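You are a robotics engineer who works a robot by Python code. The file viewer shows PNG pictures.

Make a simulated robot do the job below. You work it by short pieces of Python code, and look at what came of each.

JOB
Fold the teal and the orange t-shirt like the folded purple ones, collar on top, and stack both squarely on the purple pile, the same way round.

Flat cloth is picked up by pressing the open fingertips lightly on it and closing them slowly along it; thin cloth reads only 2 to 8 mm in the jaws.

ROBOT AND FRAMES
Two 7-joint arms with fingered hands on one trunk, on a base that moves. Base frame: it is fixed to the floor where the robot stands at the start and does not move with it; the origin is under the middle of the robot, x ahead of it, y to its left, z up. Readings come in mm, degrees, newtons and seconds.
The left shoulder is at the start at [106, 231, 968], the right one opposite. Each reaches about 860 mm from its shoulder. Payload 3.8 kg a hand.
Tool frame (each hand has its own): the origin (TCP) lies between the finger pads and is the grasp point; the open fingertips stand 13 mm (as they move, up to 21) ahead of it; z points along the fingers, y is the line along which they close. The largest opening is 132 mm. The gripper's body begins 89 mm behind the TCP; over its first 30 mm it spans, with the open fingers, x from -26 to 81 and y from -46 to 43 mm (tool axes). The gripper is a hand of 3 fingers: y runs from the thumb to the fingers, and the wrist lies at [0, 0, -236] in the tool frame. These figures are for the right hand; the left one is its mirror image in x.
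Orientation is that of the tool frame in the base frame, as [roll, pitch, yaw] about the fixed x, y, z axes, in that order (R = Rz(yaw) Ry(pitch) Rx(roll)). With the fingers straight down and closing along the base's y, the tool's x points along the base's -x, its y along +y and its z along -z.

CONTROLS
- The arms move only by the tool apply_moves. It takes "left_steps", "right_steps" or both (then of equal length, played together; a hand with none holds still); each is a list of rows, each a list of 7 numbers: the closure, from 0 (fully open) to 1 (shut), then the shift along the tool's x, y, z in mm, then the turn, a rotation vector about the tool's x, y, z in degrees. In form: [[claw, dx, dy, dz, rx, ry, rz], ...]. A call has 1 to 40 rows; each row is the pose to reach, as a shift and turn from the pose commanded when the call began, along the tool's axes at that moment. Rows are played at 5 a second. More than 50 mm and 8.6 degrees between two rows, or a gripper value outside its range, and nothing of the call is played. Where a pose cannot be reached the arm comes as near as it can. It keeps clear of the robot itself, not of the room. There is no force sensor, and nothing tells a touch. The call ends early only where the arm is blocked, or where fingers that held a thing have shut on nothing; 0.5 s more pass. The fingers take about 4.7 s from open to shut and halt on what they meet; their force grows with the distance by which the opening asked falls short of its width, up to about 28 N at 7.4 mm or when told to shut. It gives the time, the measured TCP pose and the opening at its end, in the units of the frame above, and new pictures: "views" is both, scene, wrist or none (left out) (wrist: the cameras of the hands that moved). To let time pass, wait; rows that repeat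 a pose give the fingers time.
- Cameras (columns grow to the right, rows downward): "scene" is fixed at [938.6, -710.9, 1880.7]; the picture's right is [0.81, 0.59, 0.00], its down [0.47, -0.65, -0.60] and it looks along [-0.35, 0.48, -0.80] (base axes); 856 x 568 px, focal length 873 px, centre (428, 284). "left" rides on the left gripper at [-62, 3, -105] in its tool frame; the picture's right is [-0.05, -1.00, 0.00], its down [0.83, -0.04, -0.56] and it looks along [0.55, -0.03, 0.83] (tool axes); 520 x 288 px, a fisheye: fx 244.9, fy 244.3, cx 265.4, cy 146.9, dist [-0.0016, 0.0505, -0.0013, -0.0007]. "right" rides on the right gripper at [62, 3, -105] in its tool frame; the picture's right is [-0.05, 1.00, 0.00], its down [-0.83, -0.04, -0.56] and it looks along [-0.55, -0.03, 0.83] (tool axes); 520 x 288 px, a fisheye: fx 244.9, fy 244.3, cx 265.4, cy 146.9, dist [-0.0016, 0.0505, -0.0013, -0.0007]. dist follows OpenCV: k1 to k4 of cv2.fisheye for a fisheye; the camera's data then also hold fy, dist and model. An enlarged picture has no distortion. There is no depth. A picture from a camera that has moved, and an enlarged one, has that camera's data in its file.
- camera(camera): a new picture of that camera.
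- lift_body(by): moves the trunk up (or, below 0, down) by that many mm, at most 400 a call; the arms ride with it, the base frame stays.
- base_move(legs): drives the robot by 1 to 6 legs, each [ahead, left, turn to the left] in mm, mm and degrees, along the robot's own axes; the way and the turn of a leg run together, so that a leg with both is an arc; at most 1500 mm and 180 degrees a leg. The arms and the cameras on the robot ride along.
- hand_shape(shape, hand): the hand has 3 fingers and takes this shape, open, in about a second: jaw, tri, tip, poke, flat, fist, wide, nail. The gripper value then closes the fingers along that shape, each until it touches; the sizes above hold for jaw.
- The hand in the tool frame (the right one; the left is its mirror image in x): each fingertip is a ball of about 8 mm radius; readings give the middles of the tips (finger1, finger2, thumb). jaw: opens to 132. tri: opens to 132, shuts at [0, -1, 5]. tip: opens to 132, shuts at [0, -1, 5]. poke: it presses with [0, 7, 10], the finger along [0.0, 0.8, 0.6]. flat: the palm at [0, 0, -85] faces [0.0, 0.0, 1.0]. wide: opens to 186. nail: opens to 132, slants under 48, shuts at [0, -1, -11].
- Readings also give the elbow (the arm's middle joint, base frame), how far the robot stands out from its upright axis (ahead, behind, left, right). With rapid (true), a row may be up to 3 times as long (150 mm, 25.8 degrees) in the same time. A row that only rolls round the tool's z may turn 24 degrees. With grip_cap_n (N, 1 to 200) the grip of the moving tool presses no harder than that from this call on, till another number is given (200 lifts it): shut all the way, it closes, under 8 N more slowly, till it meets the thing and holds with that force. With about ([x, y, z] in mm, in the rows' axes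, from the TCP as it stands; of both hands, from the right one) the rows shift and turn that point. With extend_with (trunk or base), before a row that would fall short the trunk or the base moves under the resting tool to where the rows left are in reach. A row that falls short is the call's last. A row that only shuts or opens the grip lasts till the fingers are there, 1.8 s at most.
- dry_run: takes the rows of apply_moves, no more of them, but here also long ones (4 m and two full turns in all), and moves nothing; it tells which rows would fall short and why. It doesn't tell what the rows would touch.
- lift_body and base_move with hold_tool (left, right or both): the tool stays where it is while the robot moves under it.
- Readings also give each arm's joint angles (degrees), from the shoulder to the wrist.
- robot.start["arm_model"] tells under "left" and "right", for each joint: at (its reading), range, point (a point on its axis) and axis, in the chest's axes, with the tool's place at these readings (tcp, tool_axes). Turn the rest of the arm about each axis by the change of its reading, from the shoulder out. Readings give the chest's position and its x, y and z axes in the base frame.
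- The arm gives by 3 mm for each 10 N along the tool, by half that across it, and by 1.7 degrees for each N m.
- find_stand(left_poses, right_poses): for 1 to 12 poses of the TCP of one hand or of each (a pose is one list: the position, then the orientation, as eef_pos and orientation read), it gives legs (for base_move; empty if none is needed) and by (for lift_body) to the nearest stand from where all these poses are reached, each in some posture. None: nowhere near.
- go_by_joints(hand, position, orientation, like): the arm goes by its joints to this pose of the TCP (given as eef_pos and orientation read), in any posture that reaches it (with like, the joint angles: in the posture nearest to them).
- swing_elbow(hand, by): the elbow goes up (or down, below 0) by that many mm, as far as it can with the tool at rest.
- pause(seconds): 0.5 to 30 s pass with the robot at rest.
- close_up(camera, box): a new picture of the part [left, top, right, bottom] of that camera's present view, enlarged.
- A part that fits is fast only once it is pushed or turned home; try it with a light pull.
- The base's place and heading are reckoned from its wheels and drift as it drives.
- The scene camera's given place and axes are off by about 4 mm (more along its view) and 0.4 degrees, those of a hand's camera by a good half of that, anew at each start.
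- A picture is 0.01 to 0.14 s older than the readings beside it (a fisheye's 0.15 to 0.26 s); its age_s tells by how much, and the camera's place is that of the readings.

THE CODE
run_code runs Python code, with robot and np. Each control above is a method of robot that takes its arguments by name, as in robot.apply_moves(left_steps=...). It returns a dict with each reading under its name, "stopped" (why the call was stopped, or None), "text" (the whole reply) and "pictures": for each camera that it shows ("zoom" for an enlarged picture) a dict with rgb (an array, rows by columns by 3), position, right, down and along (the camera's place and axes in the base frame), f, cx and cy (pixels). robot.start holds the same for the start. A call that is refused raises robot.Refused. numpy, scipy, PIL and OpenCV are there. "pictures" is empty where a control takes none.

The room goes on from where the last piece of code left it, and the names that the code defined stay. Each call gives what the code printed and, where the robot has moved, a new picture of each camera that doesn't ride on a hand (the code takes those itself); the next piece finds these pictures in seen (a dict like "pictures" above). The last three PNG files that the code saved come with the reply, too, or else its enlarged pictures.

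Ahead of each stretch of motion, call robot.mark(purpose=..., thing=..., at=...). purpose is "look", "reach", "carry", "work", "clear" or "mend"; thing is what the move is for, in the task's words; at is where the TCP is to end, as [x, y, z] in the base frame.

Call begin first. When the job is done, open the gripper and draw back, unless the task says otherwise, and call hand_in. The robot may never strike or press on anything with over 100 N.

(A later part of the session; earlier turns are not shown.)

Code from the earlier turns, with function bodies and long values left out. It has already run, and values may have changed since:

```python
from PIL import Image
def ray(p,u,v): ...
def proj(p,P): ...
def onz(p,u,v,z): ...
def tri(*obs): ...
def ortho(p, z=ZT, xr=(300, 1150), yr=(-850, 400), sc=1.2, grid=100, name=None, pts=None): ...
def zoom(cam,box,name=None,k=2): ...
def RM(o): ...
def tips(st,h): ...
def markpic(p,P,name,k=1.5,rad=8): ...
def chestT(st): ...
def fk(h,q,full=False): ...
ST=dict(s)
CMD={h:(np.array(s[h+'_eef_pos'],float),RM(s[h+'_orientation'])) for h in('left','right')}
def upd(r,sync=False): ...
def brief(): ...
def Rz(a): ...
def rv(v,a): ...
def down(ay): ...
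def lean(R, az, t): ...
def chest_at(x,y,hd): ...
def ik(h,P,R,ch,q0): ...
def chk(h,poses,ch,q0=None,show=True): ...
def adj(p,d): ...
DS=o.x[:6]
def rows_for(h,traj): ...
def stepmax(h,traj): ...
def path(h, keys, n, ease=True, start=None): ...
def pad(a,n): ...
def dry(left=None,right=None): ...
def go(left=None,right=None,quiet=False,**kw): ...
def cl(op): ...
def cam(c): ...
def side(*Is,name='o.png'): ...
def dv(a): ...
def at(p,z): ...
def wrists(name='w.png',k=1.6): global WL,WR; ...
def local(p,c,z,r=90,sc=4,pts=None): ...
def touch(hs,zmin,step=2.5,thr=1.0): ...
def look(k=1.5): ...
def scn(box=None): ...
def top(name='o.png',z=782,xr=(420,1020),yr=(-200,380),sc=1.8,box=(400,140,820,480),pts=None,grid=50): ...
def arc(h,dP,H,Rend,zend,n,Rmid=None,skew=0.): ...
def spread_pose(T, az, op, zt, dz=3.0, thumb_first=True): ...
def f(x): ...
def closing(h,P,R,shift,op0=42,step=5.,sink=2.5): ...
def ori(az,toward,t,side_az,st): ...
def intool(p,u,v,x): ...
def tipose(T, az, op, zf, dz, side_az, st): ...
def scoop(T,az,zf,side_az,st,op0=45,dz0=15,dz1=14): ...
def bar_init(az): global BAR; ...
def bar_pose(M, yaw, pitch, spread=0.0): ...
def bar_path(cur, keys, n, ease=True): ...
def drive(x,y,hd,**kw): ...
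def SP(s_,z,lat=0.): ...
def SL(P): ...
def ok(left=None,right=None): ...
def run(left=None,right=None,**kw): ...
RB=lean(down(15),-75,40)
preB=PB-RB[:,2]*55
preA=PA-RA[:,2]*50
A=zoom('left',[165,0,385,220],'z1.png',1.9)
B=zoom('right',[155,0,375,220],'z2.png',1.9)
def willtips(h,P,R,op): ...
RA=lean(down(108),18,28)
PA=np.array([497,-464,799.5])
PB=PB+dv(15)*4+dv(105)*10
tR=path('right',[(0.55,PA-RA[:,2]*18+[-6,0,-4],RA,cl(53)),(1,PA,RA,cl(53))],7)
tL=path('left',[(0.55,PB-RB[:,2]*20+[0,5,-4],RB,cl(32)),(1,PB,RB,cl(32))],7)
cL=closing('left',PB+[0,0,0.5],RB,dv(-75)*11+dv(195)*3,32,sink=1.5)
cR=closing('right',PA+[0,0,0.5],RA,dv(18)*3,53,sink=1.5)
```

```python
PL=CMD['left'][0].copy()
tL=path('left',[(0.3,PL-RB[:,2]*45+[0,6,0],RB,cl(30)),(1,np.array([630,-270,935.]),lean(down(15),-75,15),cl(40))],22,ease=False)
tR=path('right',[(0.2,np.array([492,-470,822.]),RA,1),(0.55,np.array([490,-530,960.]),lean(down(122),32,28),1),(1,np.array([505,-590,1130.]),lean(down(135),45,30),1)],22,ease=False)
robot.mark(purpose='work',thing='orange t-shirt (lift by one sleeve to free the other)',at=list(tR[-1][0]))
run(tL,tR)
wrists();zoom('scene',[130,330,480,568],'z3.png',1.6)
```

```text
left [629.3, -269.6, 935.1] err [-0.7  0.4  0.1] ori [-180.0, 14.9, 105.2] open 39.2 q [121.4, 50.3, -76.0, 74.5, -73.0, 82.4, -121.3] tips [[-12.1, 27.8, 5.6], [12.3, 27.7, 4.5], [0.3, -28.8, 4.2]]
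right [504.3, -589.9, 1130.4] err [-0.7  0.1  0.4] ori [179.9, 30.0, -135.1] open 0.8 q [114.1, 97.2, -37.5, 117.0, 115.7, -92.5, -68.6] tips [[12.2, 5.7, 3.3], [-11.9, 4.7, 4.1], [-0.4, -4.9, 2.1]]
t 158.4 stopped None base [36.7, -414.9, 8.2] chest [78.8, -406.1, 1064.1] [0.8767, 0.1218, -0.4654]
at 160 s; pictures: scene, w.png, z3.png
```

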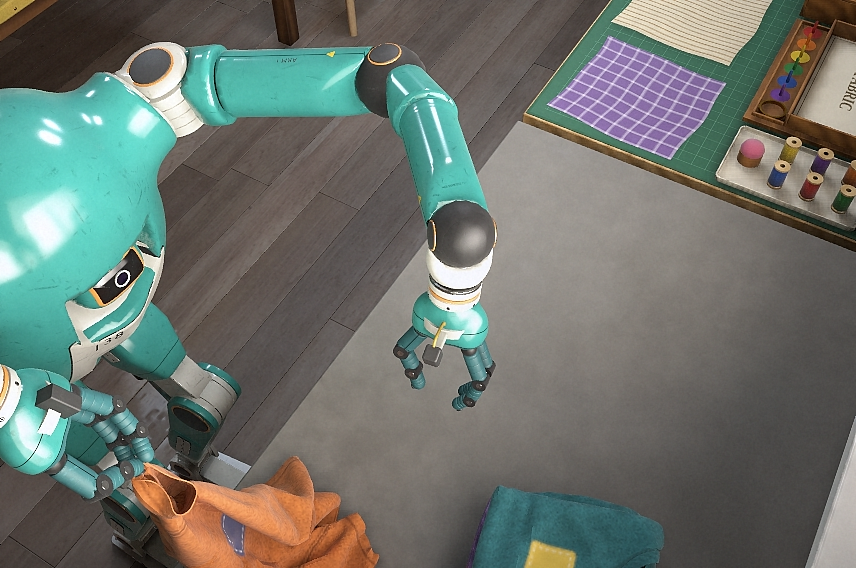

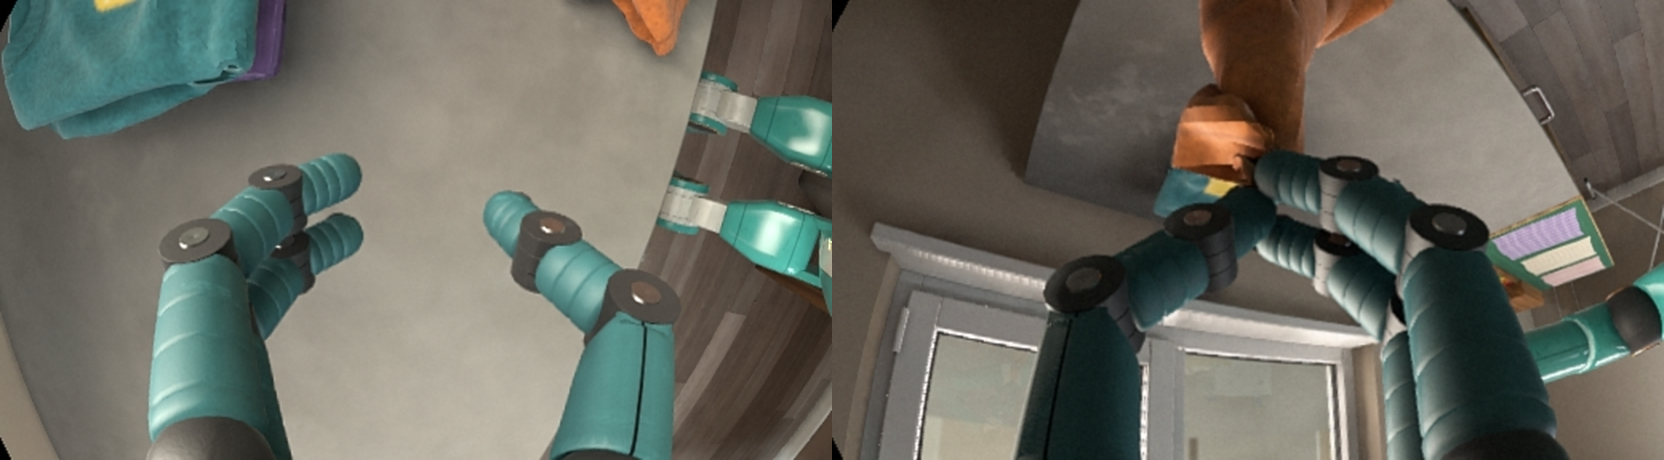

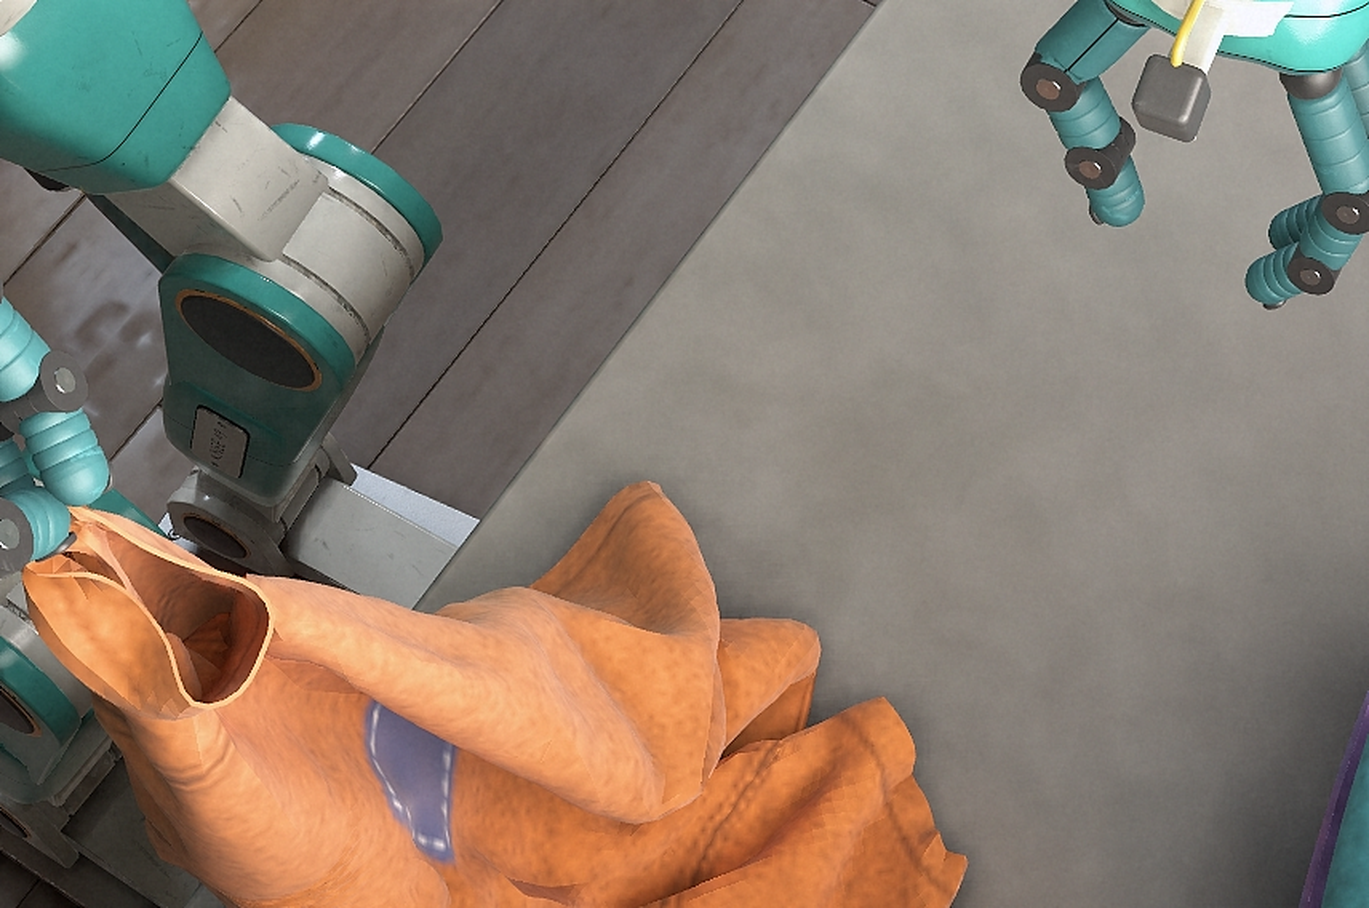

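```python
import inspect
brief()
```

```text
left [629.3, -269.6, 935.1] err [-0.7  0.4  0.1] ori [-180.0, 14.9, 105.2] open 39.2 q [121.4, 50.3, -76.0, 74.5, -73.0, 82.4, -121.3] tips [[-12.1, 27.8, 5.6], [12.3, 27.7, 4.5], [0.3, -28.8, 4.2]]
right [504.3, -589.9, 1130.4] err [-0.7  0.1  0.4] ori [179.9, 30.0, -135.1] open 0.8 q [114.1, 97.2, -37.5, 117.0, 115.7, -92.5, -68.6] tips [[12.2, 5.7, 3.3], [-11.9, 4.7, 4.1], [-0.4, -4.9, 2.1]]
t 158.4 stopped None base [36.7, -414.9, 8.2] chest [78.8, -406.1, 1064.1] [0.8767, 0.1218, -0.4654]
at 160 s; pictures: none, as the robot has not moved
```

```python
p=scn();Image.fromarray(p['rgb']).resize((1284,852),Image.LANCZOS).save('s.png')
wrists()
pz=zoom('scene',[230,400,450,568],'z.png',1.5)
print(pz['rgb'].shape)
```

```text
(568, 856, 3)
at 160 s; pictures: s.png, w.png, z.png
```

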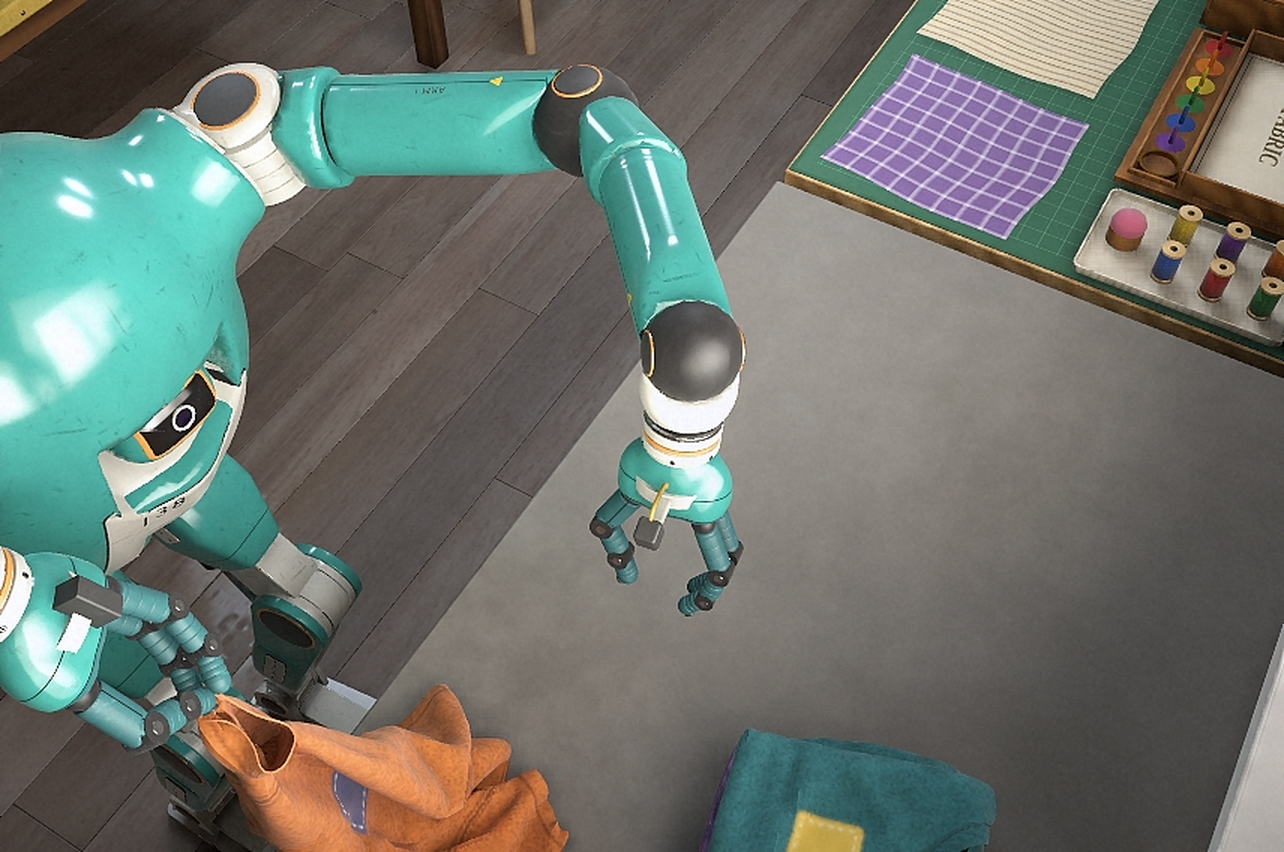

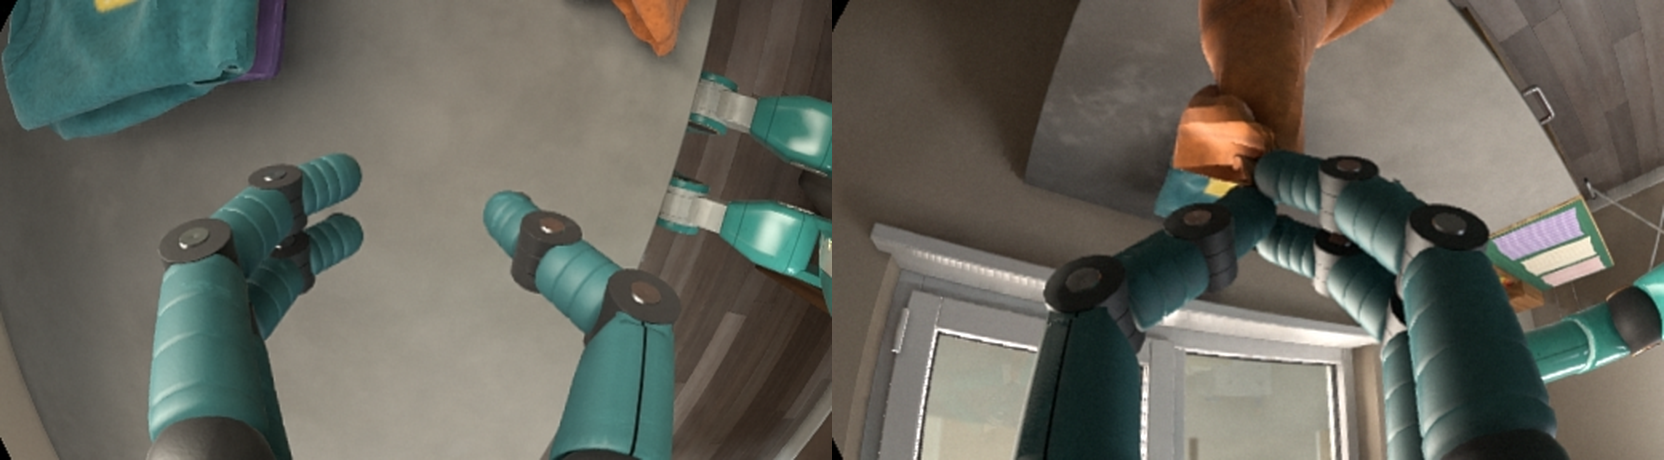

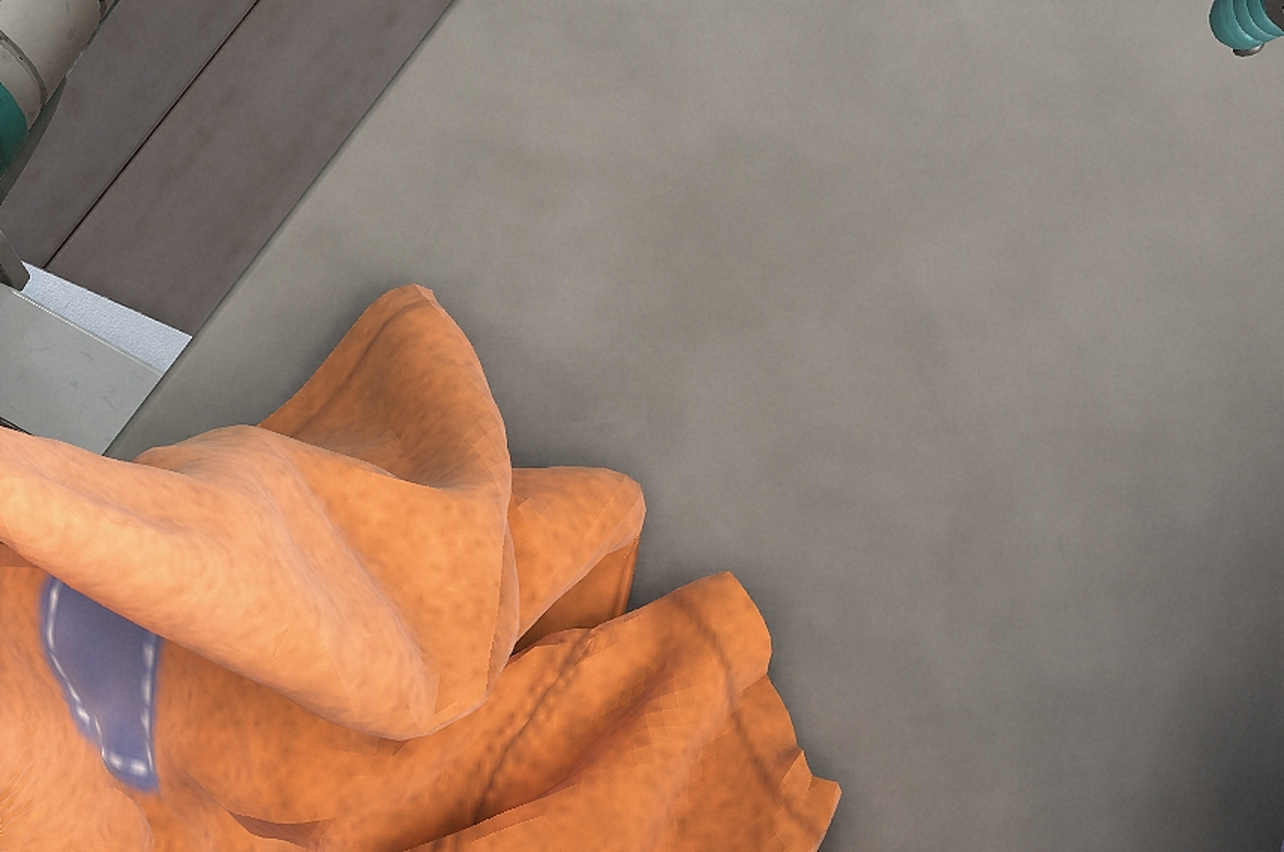

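```python
zr=zoom('right',[180,20,320,150],'z.png',2)
print(zr['rgb'].shape)
p=top('o.png',z=787,xr=(440,760),yr=(-620,-300),sc=3,box=(230,400,450,568),grid=20)
ortho(zr,787,(440,760),(-660,-300),3,grid=20,name='o2.png')
```

```text
(520, 520, 3)
at 160 s; pictures: z.png, o.png, o2.png
```

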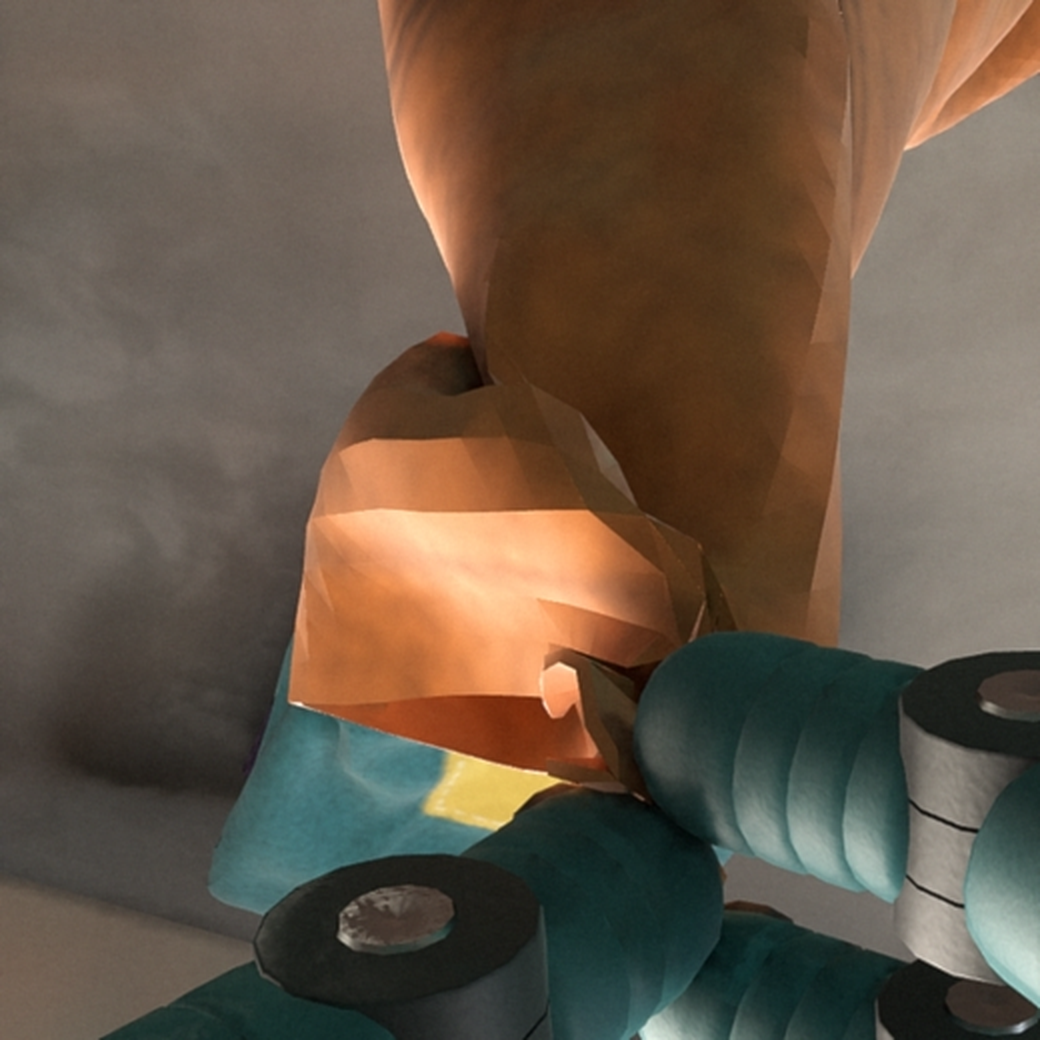

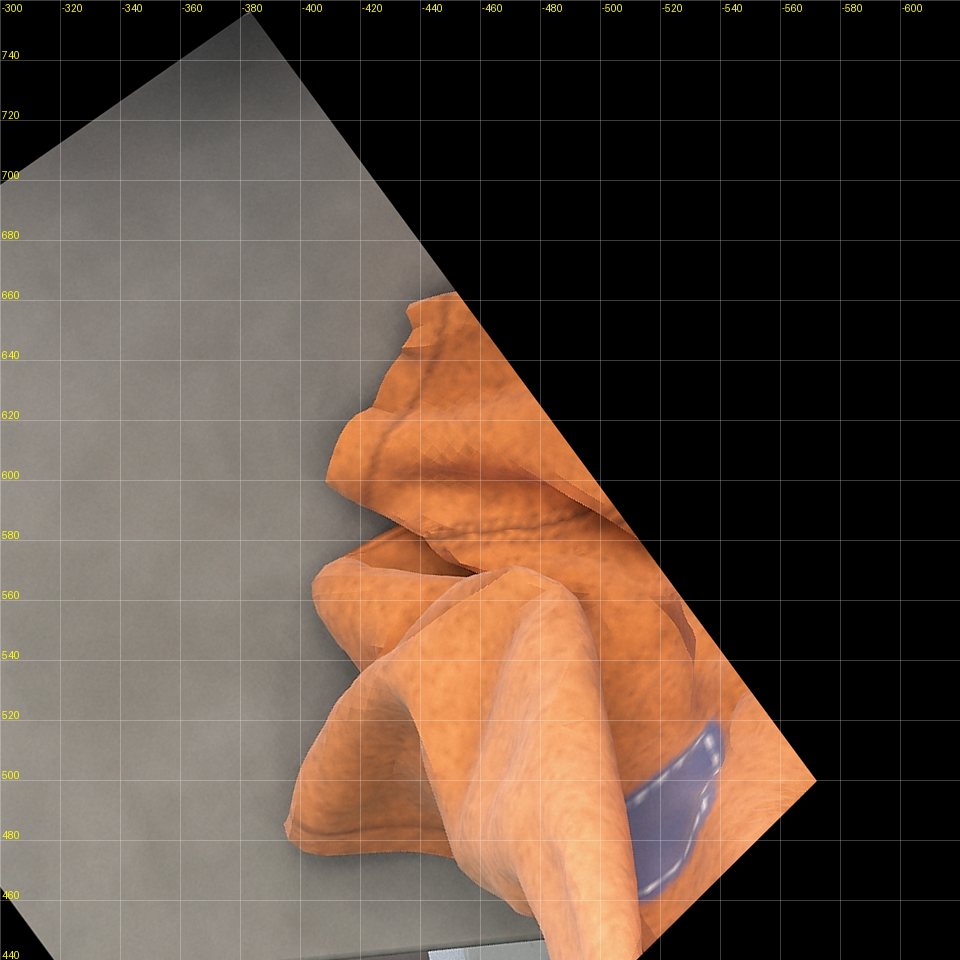

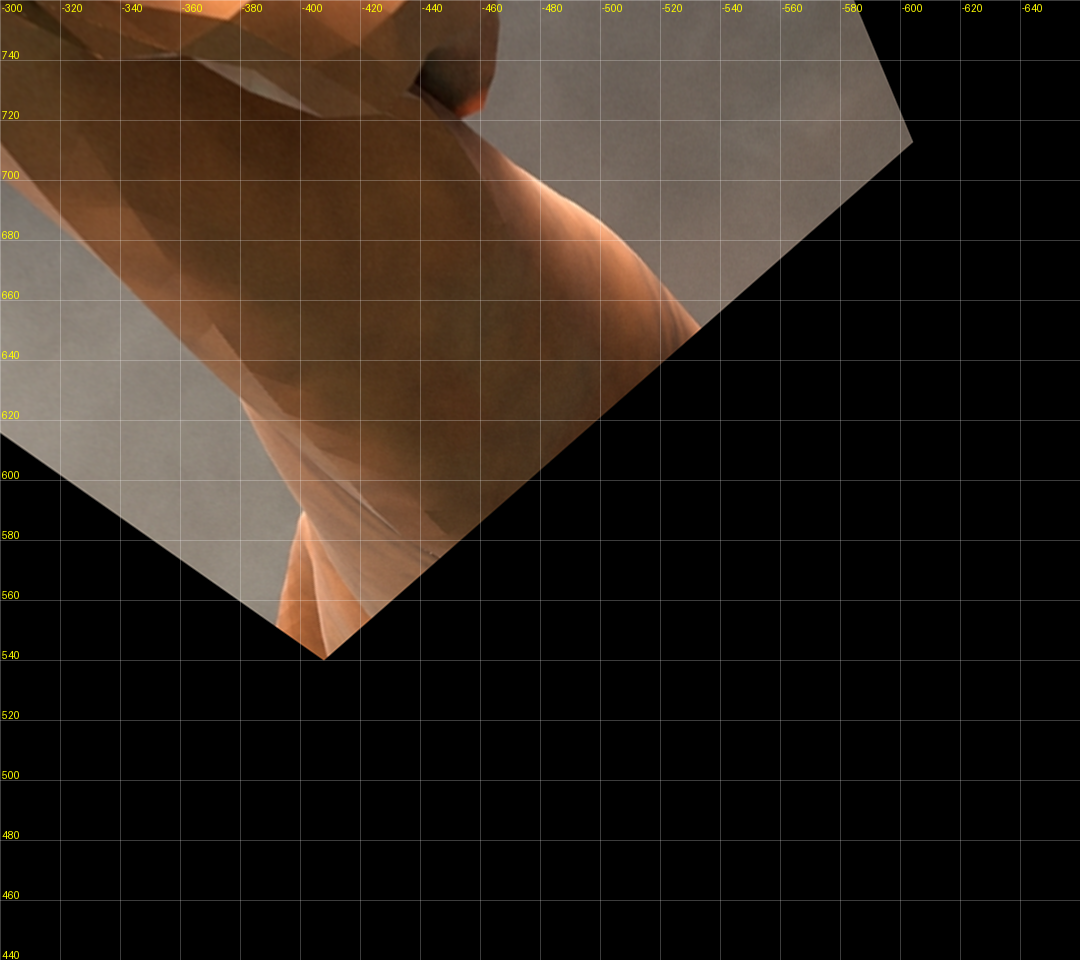

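```python
for dx in (0,50,80,110):
    ch=chest_at(36.7+dx*np.cos(np.radians(8.2)),-414.9+dx*np.sin(np.radians(8.2)),8.2)
    print(dx)
    chk('left',[((642,-440,860),ori(15,195,3,-75,8)),((645,-458,795),ori(15,195,3,-75,5))],ch)
    chk('right',[CMD['right']],ch)
```

```text
0
left [ 642 -440  860] e 0.0 [ 124.   16.  -82.   42.  -75.   83. -121.] elb [ 413. -217. 1096.]
left [ 645 -458  795] e 0.0 [ 121.    3.  -84.   24.  -77.   82. -128.] elb [ 399. -277. 1055.]
right [ 505. -590. 1130.] e 0.0 [116.  98. -39. 117. 116. -92. -68.] elb [ 315. -900. 1170.]
50
left [ 642 -440  860] e 0.0 [ 124.   23.  -82.   64.  -76.   80. -107.] elb [ 465. -167. 1105.]
left [ 645 -458  795] e 0.0 [ 120.   15.  -86.   55.  -78.   78. -110.] elb [ 464. -205. 1070.]
right [ 505. -590. 1130.] e 0.0 [115. 104. -34. 124. 123. -91. -65.] elb [ 329. -909. 1174.]
80
left [ 642 -440  860] e 0.0 [ 124.   26.  -82.   73.  -77.   79. -101.] elb [ 494. -148. 1110.]
left [ 645 -458  795] e 0.0 [ 120.   18.  -86.   65.  -80.   76. -102.] elb [ 495. -184. 1076.]
right [ 505. -590. 1130.] e 0.0 [115. 109. -31. 128. 127. -91. -64.] elb [ 334. -913. 1177.]
110
left [ 642 -440  860] e 0.0 [124.  28. -82.  81. -78.  77. -94.] elb [ 523. -133. 1114.]
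left [ 645 -458  795] e 0.0 [121.  21. -86.  74. -81.  75. -95.] elb [ 526. -168. 1080.]
right [ 505. -590. 1130.] e 0.0 [116. 113. -30. 131. 132. -90. -64.] elb [ 337. -915. 1180.]
at 160 s; pictures: none, as the robot has not moved
```

```python
robot.mark(purpose='reach',thing='orange t-shirt, second sleeve',at=[645,-458,795])
keepR=CMD['right']
drive(36.7+60*np.cos(np.radians(8.2)),-414.9+60*np.sin(np.radians(8.2)),8.2,hold_tool='right')
upd(robot.camera(camera='scene'),True)
R=ori(15,195,3,-75,5)
L=path('left',[(0.6,(655,-400,905),ori(15,195,2,-75,9),cl(44)),(1,(648,-452,850),R,cl(44))],9)
run(left=L)
wrists()
zl=zoom('left',[165,10,385,230],'z.png',2)
p=top('o.png',z=787,xr=(440,760),yr=(-620,-300),sc=3,box=(230,400,450,568),grid=20)
```

```text
left [689.0, -263.4, 935.0] err [0. 0. 0.] ori [180.0, 14.9, 105.0] open 39.2 q [121.4, 50.4, -76.0, 74.5, -73.0, 82.4, -121.3] tips [[-12.1, 27.8, 5.6], [12.3, 27.7, 4.5], [0.3, -28.8, 4.2]]
right [503.8, -591.5, 1129.9] err [0. 0. 0.] ori [179.9, 30.0, -135.4] open 0.8 q [113.9, 105.9, -33.0, 125.5, 124.0, -90.6, -65.5] tips [[12.2, 5.7, 3.3], [-11.9, 4.7, 4.1], [-0.4, -4.9, 2.1]]
t 162.0 stopped None base [94.4, -400.4, 7.8] chest [138.4, -398.4, 1064.2] [0.8769, 0.1195, -0.4657]
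left [647.9, -452.5, 849.4] err [-0.1 -0.5 -0.6] ori [-176.9, 5.2, 105.0] open 42.3 q [123.4, 18.9, -81.6, 59.1, -78.0, 82.7, -106.9] tips [[-12.2, 29.3, 5.9], [11.9, 29.0, 6.7], [0.1, -31.7, 4.0]]
right [503.6, -591.3, 1130.2] err [-0.2  0.2  0.3] ori [179.9, 30.1, -135.3] open 0.8 q [113.9, 105.8, -33.0, 125.5, 123.9, -90.6, -65.5] tips [[12.2, 5.7, 3.3], [-11.9, 4.7, 4.1], [-0.4, -4.9, 2.1]]
t 164.9 stopped None base [94.5, -400.4, 7.8] chest [138.1, -398.3, 1064.3] [0.877, 0.1194, -0.4653]
at 165 s; pictures: scene, w.png, z.png, o.png
```

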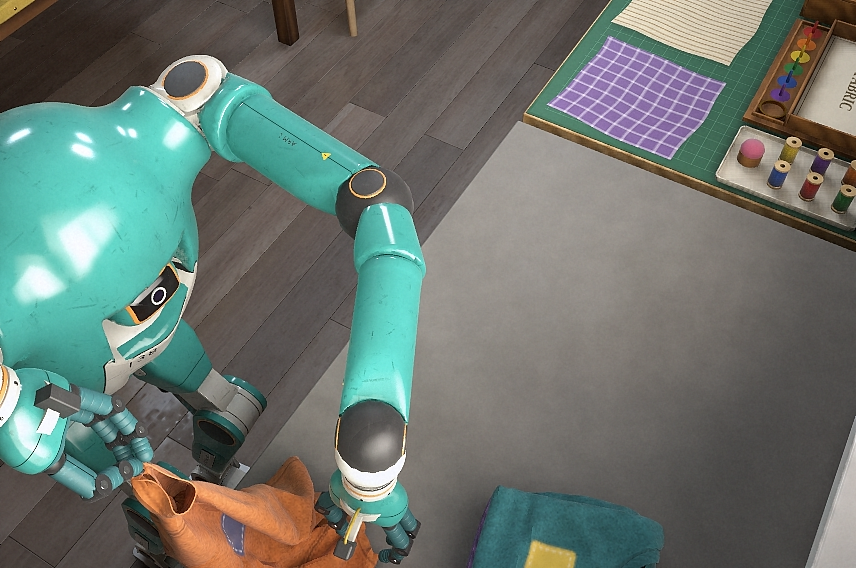

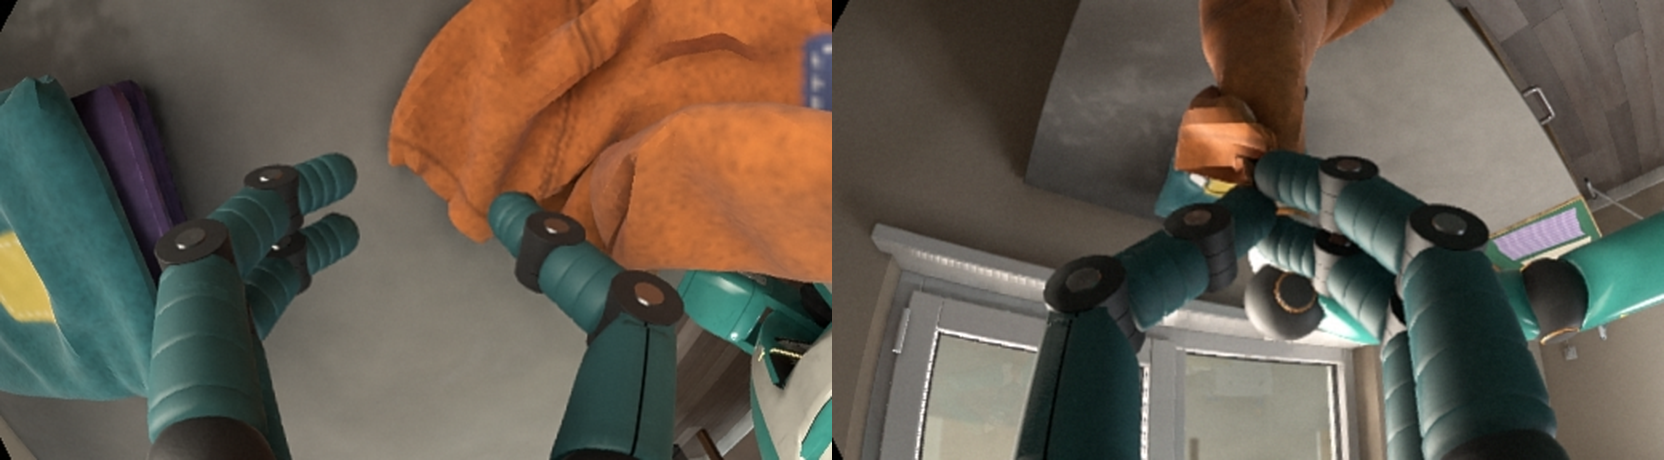

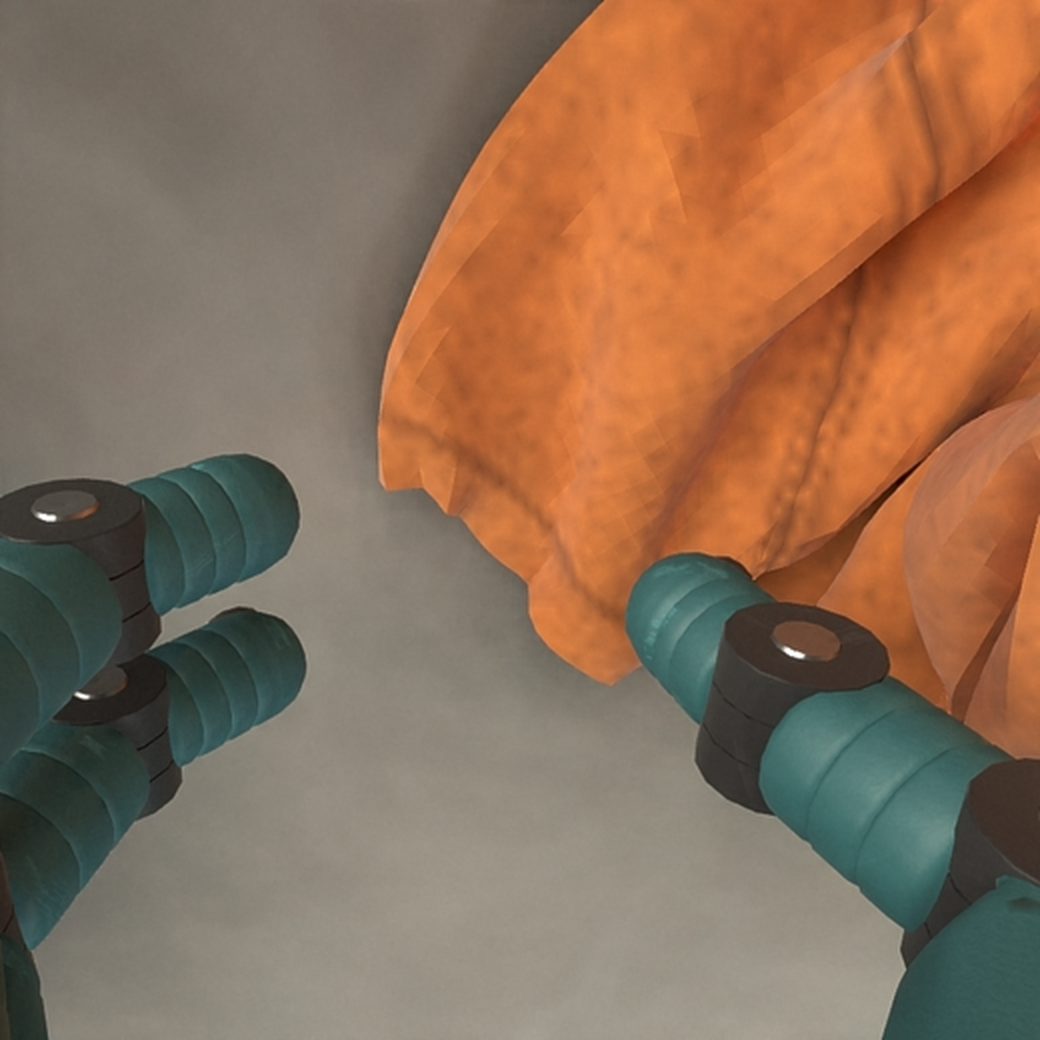

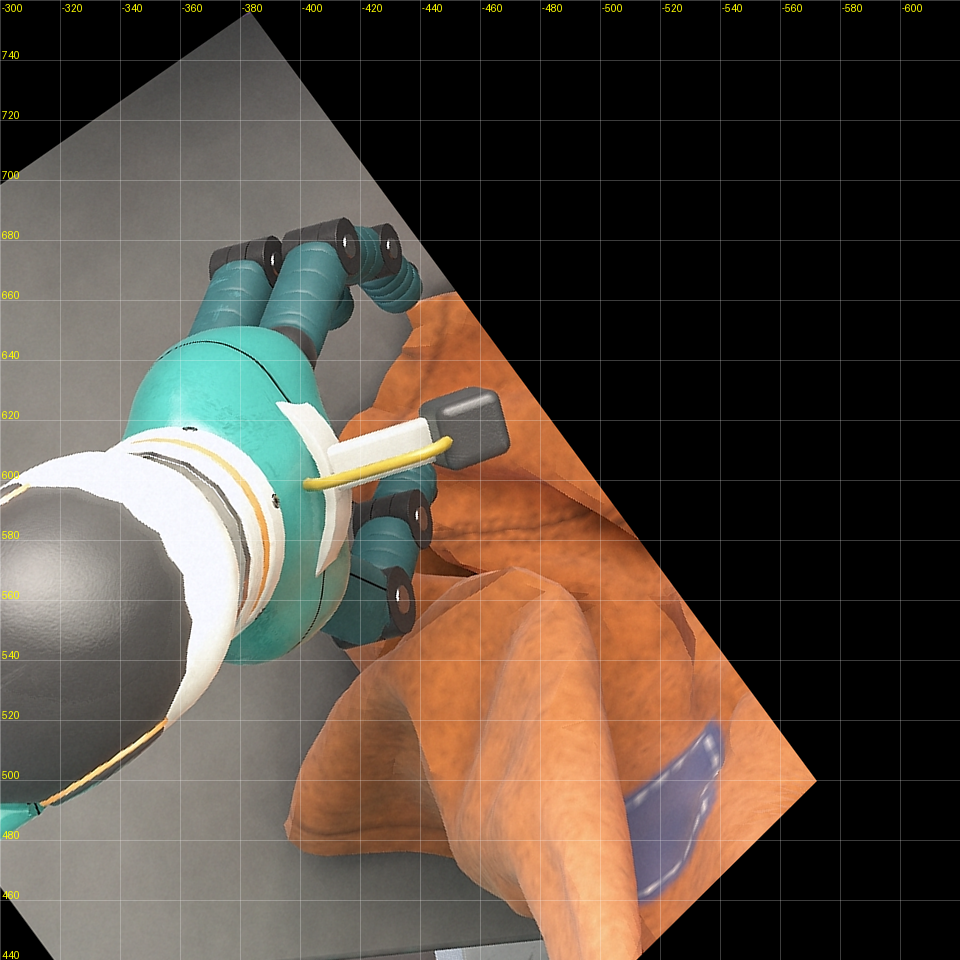

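```python
def a2(p,k): return p
pzc=adj(pz,DS)
print('tip',tri((zl,382/2,488/2),(pzc,840/1.5,785/1.5)))
print('under',tri((zl,612/2,686/2),(pzc,728/1.5,572/1.5)))
print('notch',tri((zl,529/2,585/2),(pzc,768/1.5,676/1.5)))
R=ori(15,195,3,-75,4)
P=np.array([648,-468,794.])
ortho(zl,790,(560,720),(-560,-400),5,grid=20,name='o.png',pts=willtips('left',P,R,44))
print(willtips('left',P,R,44))
```

```text
tip (array([ 655.2, -435.3,  770.5]), [4.4, 4.4])
under (array([ 586.7, -398.4,  748.4]), [1.1, 1.1])
notch (array([ 605.1, -404.8,  712.4]), [1.1, 1.1])
[[ 674.09174886 -449.09117512  786.59480026]
 [ 680.28827466 -472.21692423  788.26895563]
 [ 618.51728043 -476.07344534  791.60234975]]
at 165 s; pictures: o.png
```

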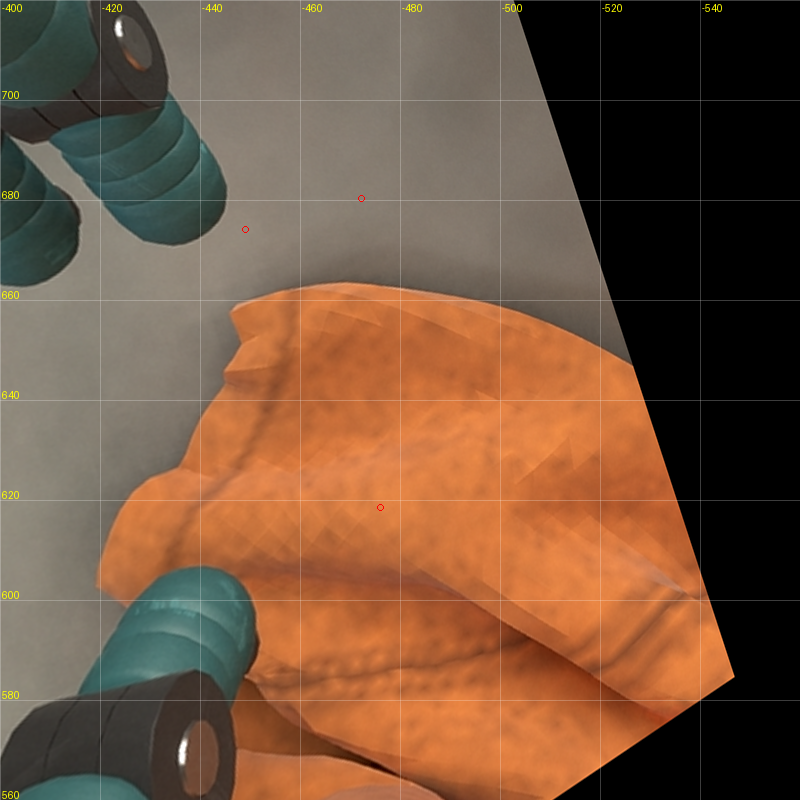

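```python
R=ori(9,189,4,-81,3)
P=np.array([646,-472,794.5])
print(willtips('left',P,R,44))
robot.mark(purpose='reach',thing='orange t-shirt, second sleeve',at=[634,-474,793])
L=path('left',[(0.55,P+[0,3,22],R,cl(44)),(1,P,R,cl(44))],6)
L+=[L[-1]]
run(left=L)
zl=zoom('left',[165,30,385,250],'z.png',1.6)
```

```text
[[ 673.79165285 -455.84196684  786.77329331]
 [ 677.5409347  -479.51400079  788.02935626]
 [ 615.78713216 -476.88431829  792.6329029 ]]
left [646.8, -471.9, 795.5] err [0.8 0.1 1. ] ori [-176.0, 3.2, 99.3] open 42.4 q [119.9, 10.6, -83.6, 48.8, -79.6, 81.8, -115.9] tips [[-12.2, 29.3, 5.9], [12.1, 28.3, 4.6], [0.1, -31.7, 4.0]]
right [503.5, -591.5, 1130.3] err [-0.3  0.   0.4] ori [179.9, 30.1, -135.3] open 0.8 q [113.9, 105.8, -33.0, 125.5, 123.9, -90.6, -65.5] tips [[12.2, 5.7, 3.3], [-11.9, 4.7, 4.1], [-0.4, -4.9, 2.1]]
t 166.3 stopped None base [94.5, -400.4, 7.8] chest [138.1, -398.4, 1064.3] [0.8771, 0.1195, -0.4652]
at 167 s; pictures: scene, z.png
```

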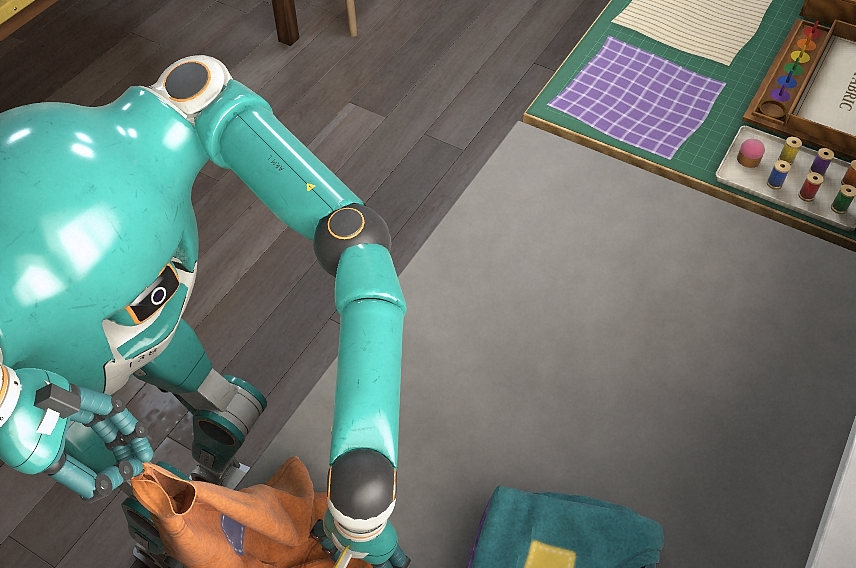

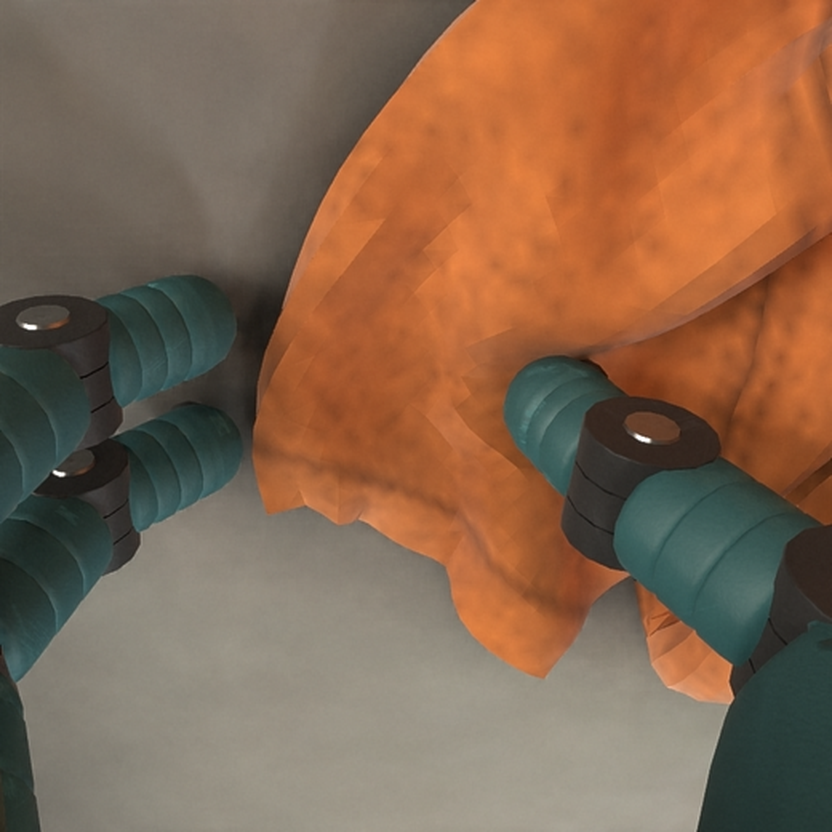

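```python
L=closing('left',P-[0,0,0.5],R,-dv(9)*15,op0=44)
run(left=L)
zl=zoom('left',[165,30,385,250],'z.png',1.6)
```

```text
left [632.1, -474.5, 792.2] err [ 0.9 -0.2  0.7] ori [-176.0, 3.2, 99.3] open 7.1 q [119.6, 12.4, -83.9, 54.6, -80.2, 80.8, -112.0] tips [[-11.9, 6.2, 3.1], [11.8, 6.5, 3.6], [0.2, -3.3, -0.2]]
right [503.6, -591.5, 1130.1] err [-0.2  0.   0.2] ori [179.9, 30.1, -135.3] open 0.8 q [113.9, 105.9, -33.0, 125.5, 124.0, -90.6, -65.5] tips [[12.2, 5.7, 3.3], [-11.9, 4.7, 4.1], [-0.4, -4.9, 2.1]]
t 168.9 stopped None base [94.5, -400.4, 7.8] chest [138.2, -398.4, 1064.3] [0.877, 0.1195, -0.4653]
at 169 s; pictures: scene, z.png
```

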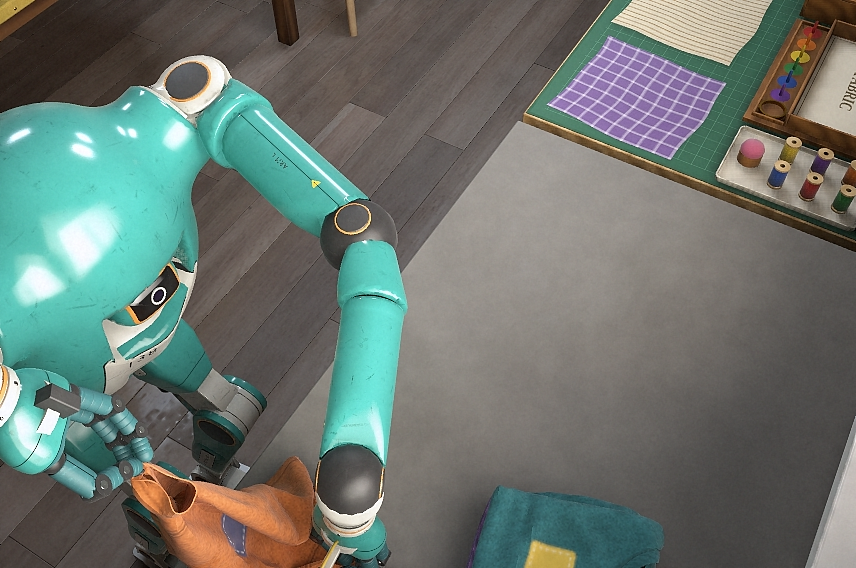

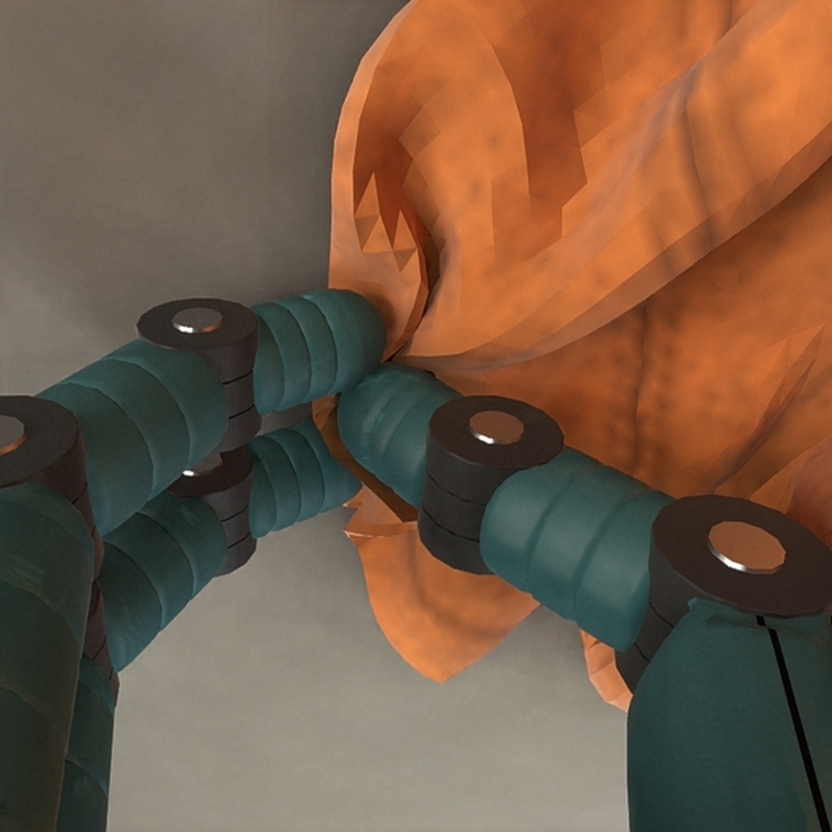

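```python
print([j['range'] for j in robot.start['arm_model']['right']['joints']] if 'joints' in robot.start['arm_model']['right'] else robot.start['arm_model']['right'].keys())
def RB(a,l,z):
    x,y,h=ST['robot x, y, heading'];return np.array([x,y,0])+Rz(h)@np.array([a,l,z],float)
hd=7.8
RL=lean(down(hd),hd-70,35);RR=lean(down(hd+165),hd+70,35)
PL=RB(470,220,1275);PR=RB(470,-220,1275)
P0=CMD['left'][0]
L=path('left',[(0.18,P0+[-3,15,70],ori(9,189,2,-81,8),1),(0.6,(585,-270,1090),lean(down(hd),hd-75,25),1),(1,PL,RL,1)],22)
Rr=path('right',[(0.25,CMD['right'][0]+[5,2,8],CMD['right'][1],1),(1,PR,RR,1)],22)
print(max(np.linalg.norm(a[0]-b[0]) for a,b in zip(L,Rr)))
ch=chestT(ST)
chk('left',L[5::8],ch);chk('right',Rr[5::8],ch)
print(ok(L,Rr))
```

```text
dict_keys(['at', 'range', 'point', 'axis', 'slides', 'tcp', 'tool_axes'])
440.0
Traceback (most recent call last):
  File "code80", line 12, in <module>
    chk('left',L[5::8],ch);chk('right',Rr[5::8],ch)
    ~~~^^^^^^^^^^^^^^^^^^^
  File "code9", line 22, in chk
    for P,R in poses:
        ^^^
ValueError: too many values to unpack (expected 2)
at 169 s; pictures: none, as the robot has not moved
```

```python
print(robot.start['arm_model']['right']['range'])
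chk('left',[k[:2] for k in L[5::8]],ch);chk('right',[k[:2] for k in Rr[5::8]],ch)
robot.mark(purpose='carry',thing='orange t-shirt, lifted by both sleeves',at=[float(v) for v in PL])
run(L,Rr)
wrists()
```

```text
[[-66.0, 170.0], [-23.0, 147.0], [-147.0, 147.0], [2.0, 144.0], [-164.0, 164.0], [-115.0, 115.0], [-172.0, 172.0]]
left [ 626. -448.  886.] e 0.0 [ 125.   27.  -79.   73.  -77.   80. -106.] elb [ 473. -149. 1119.]
left [ 577. -244. 1122.] e 0.0 [ 129.   69.  -58.   96.  -62.   90. -115.] elb [ 365.   54. 1190.]
left [ 530. -119. 1275.] e 0.0 [ 142.   80.  -54.   75.  -53.  108. -128.] elb [ 303.   80. 1231.]
right [ 508. -590. 1137.] e 0.0 [115. 104. -33. 124. 123. -93. -65.] elb [ 336. -906. 1176.]
right [ 540. -576. 1191.] e 0.0 [120.  93. -35. 106. 125. -99. -88.] elb [ 385. -879. 1178.]
right [ 590. -555. 1275.] e 0.0 [ 137.   77.  -44.   76.  123. -111. -110.] elb [ 441. -805. 1222.]
left [530.0, -119.0, 1275.0] err [-0.3 -0.4  0. ] ori [166.7, 32.4, 93.8] open 6.9 q [141.7, 79.4, -53.4, 75.3, -53.7, 108.9, -127.8] tips [[-11.9, 6.2, 3.1], [11.8, 6.5, 3.6], [0.2, -3.3, -0.2]]
right [590.1, -554.6, 1274.8] err [ 0.1 -0.  -0.2] ori [-176.6, 35.0, -96.2] open 0.8 q [136.4, 76.3, -43.7, 75.8, 122.5, -111.1, -109.4] tips [[12.2, 5.7, 3.3], [-11.9, 4.7, 4.1], [-0.4, -4.9, 2.1]]
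t 174.0 stopped None base [94.5, -400.4, 7.8] chest [138.3, -398.5, 1064.1] [0.8768, 0.1195, -0.4657]
at 175 s; pictures: scene, w.png
```

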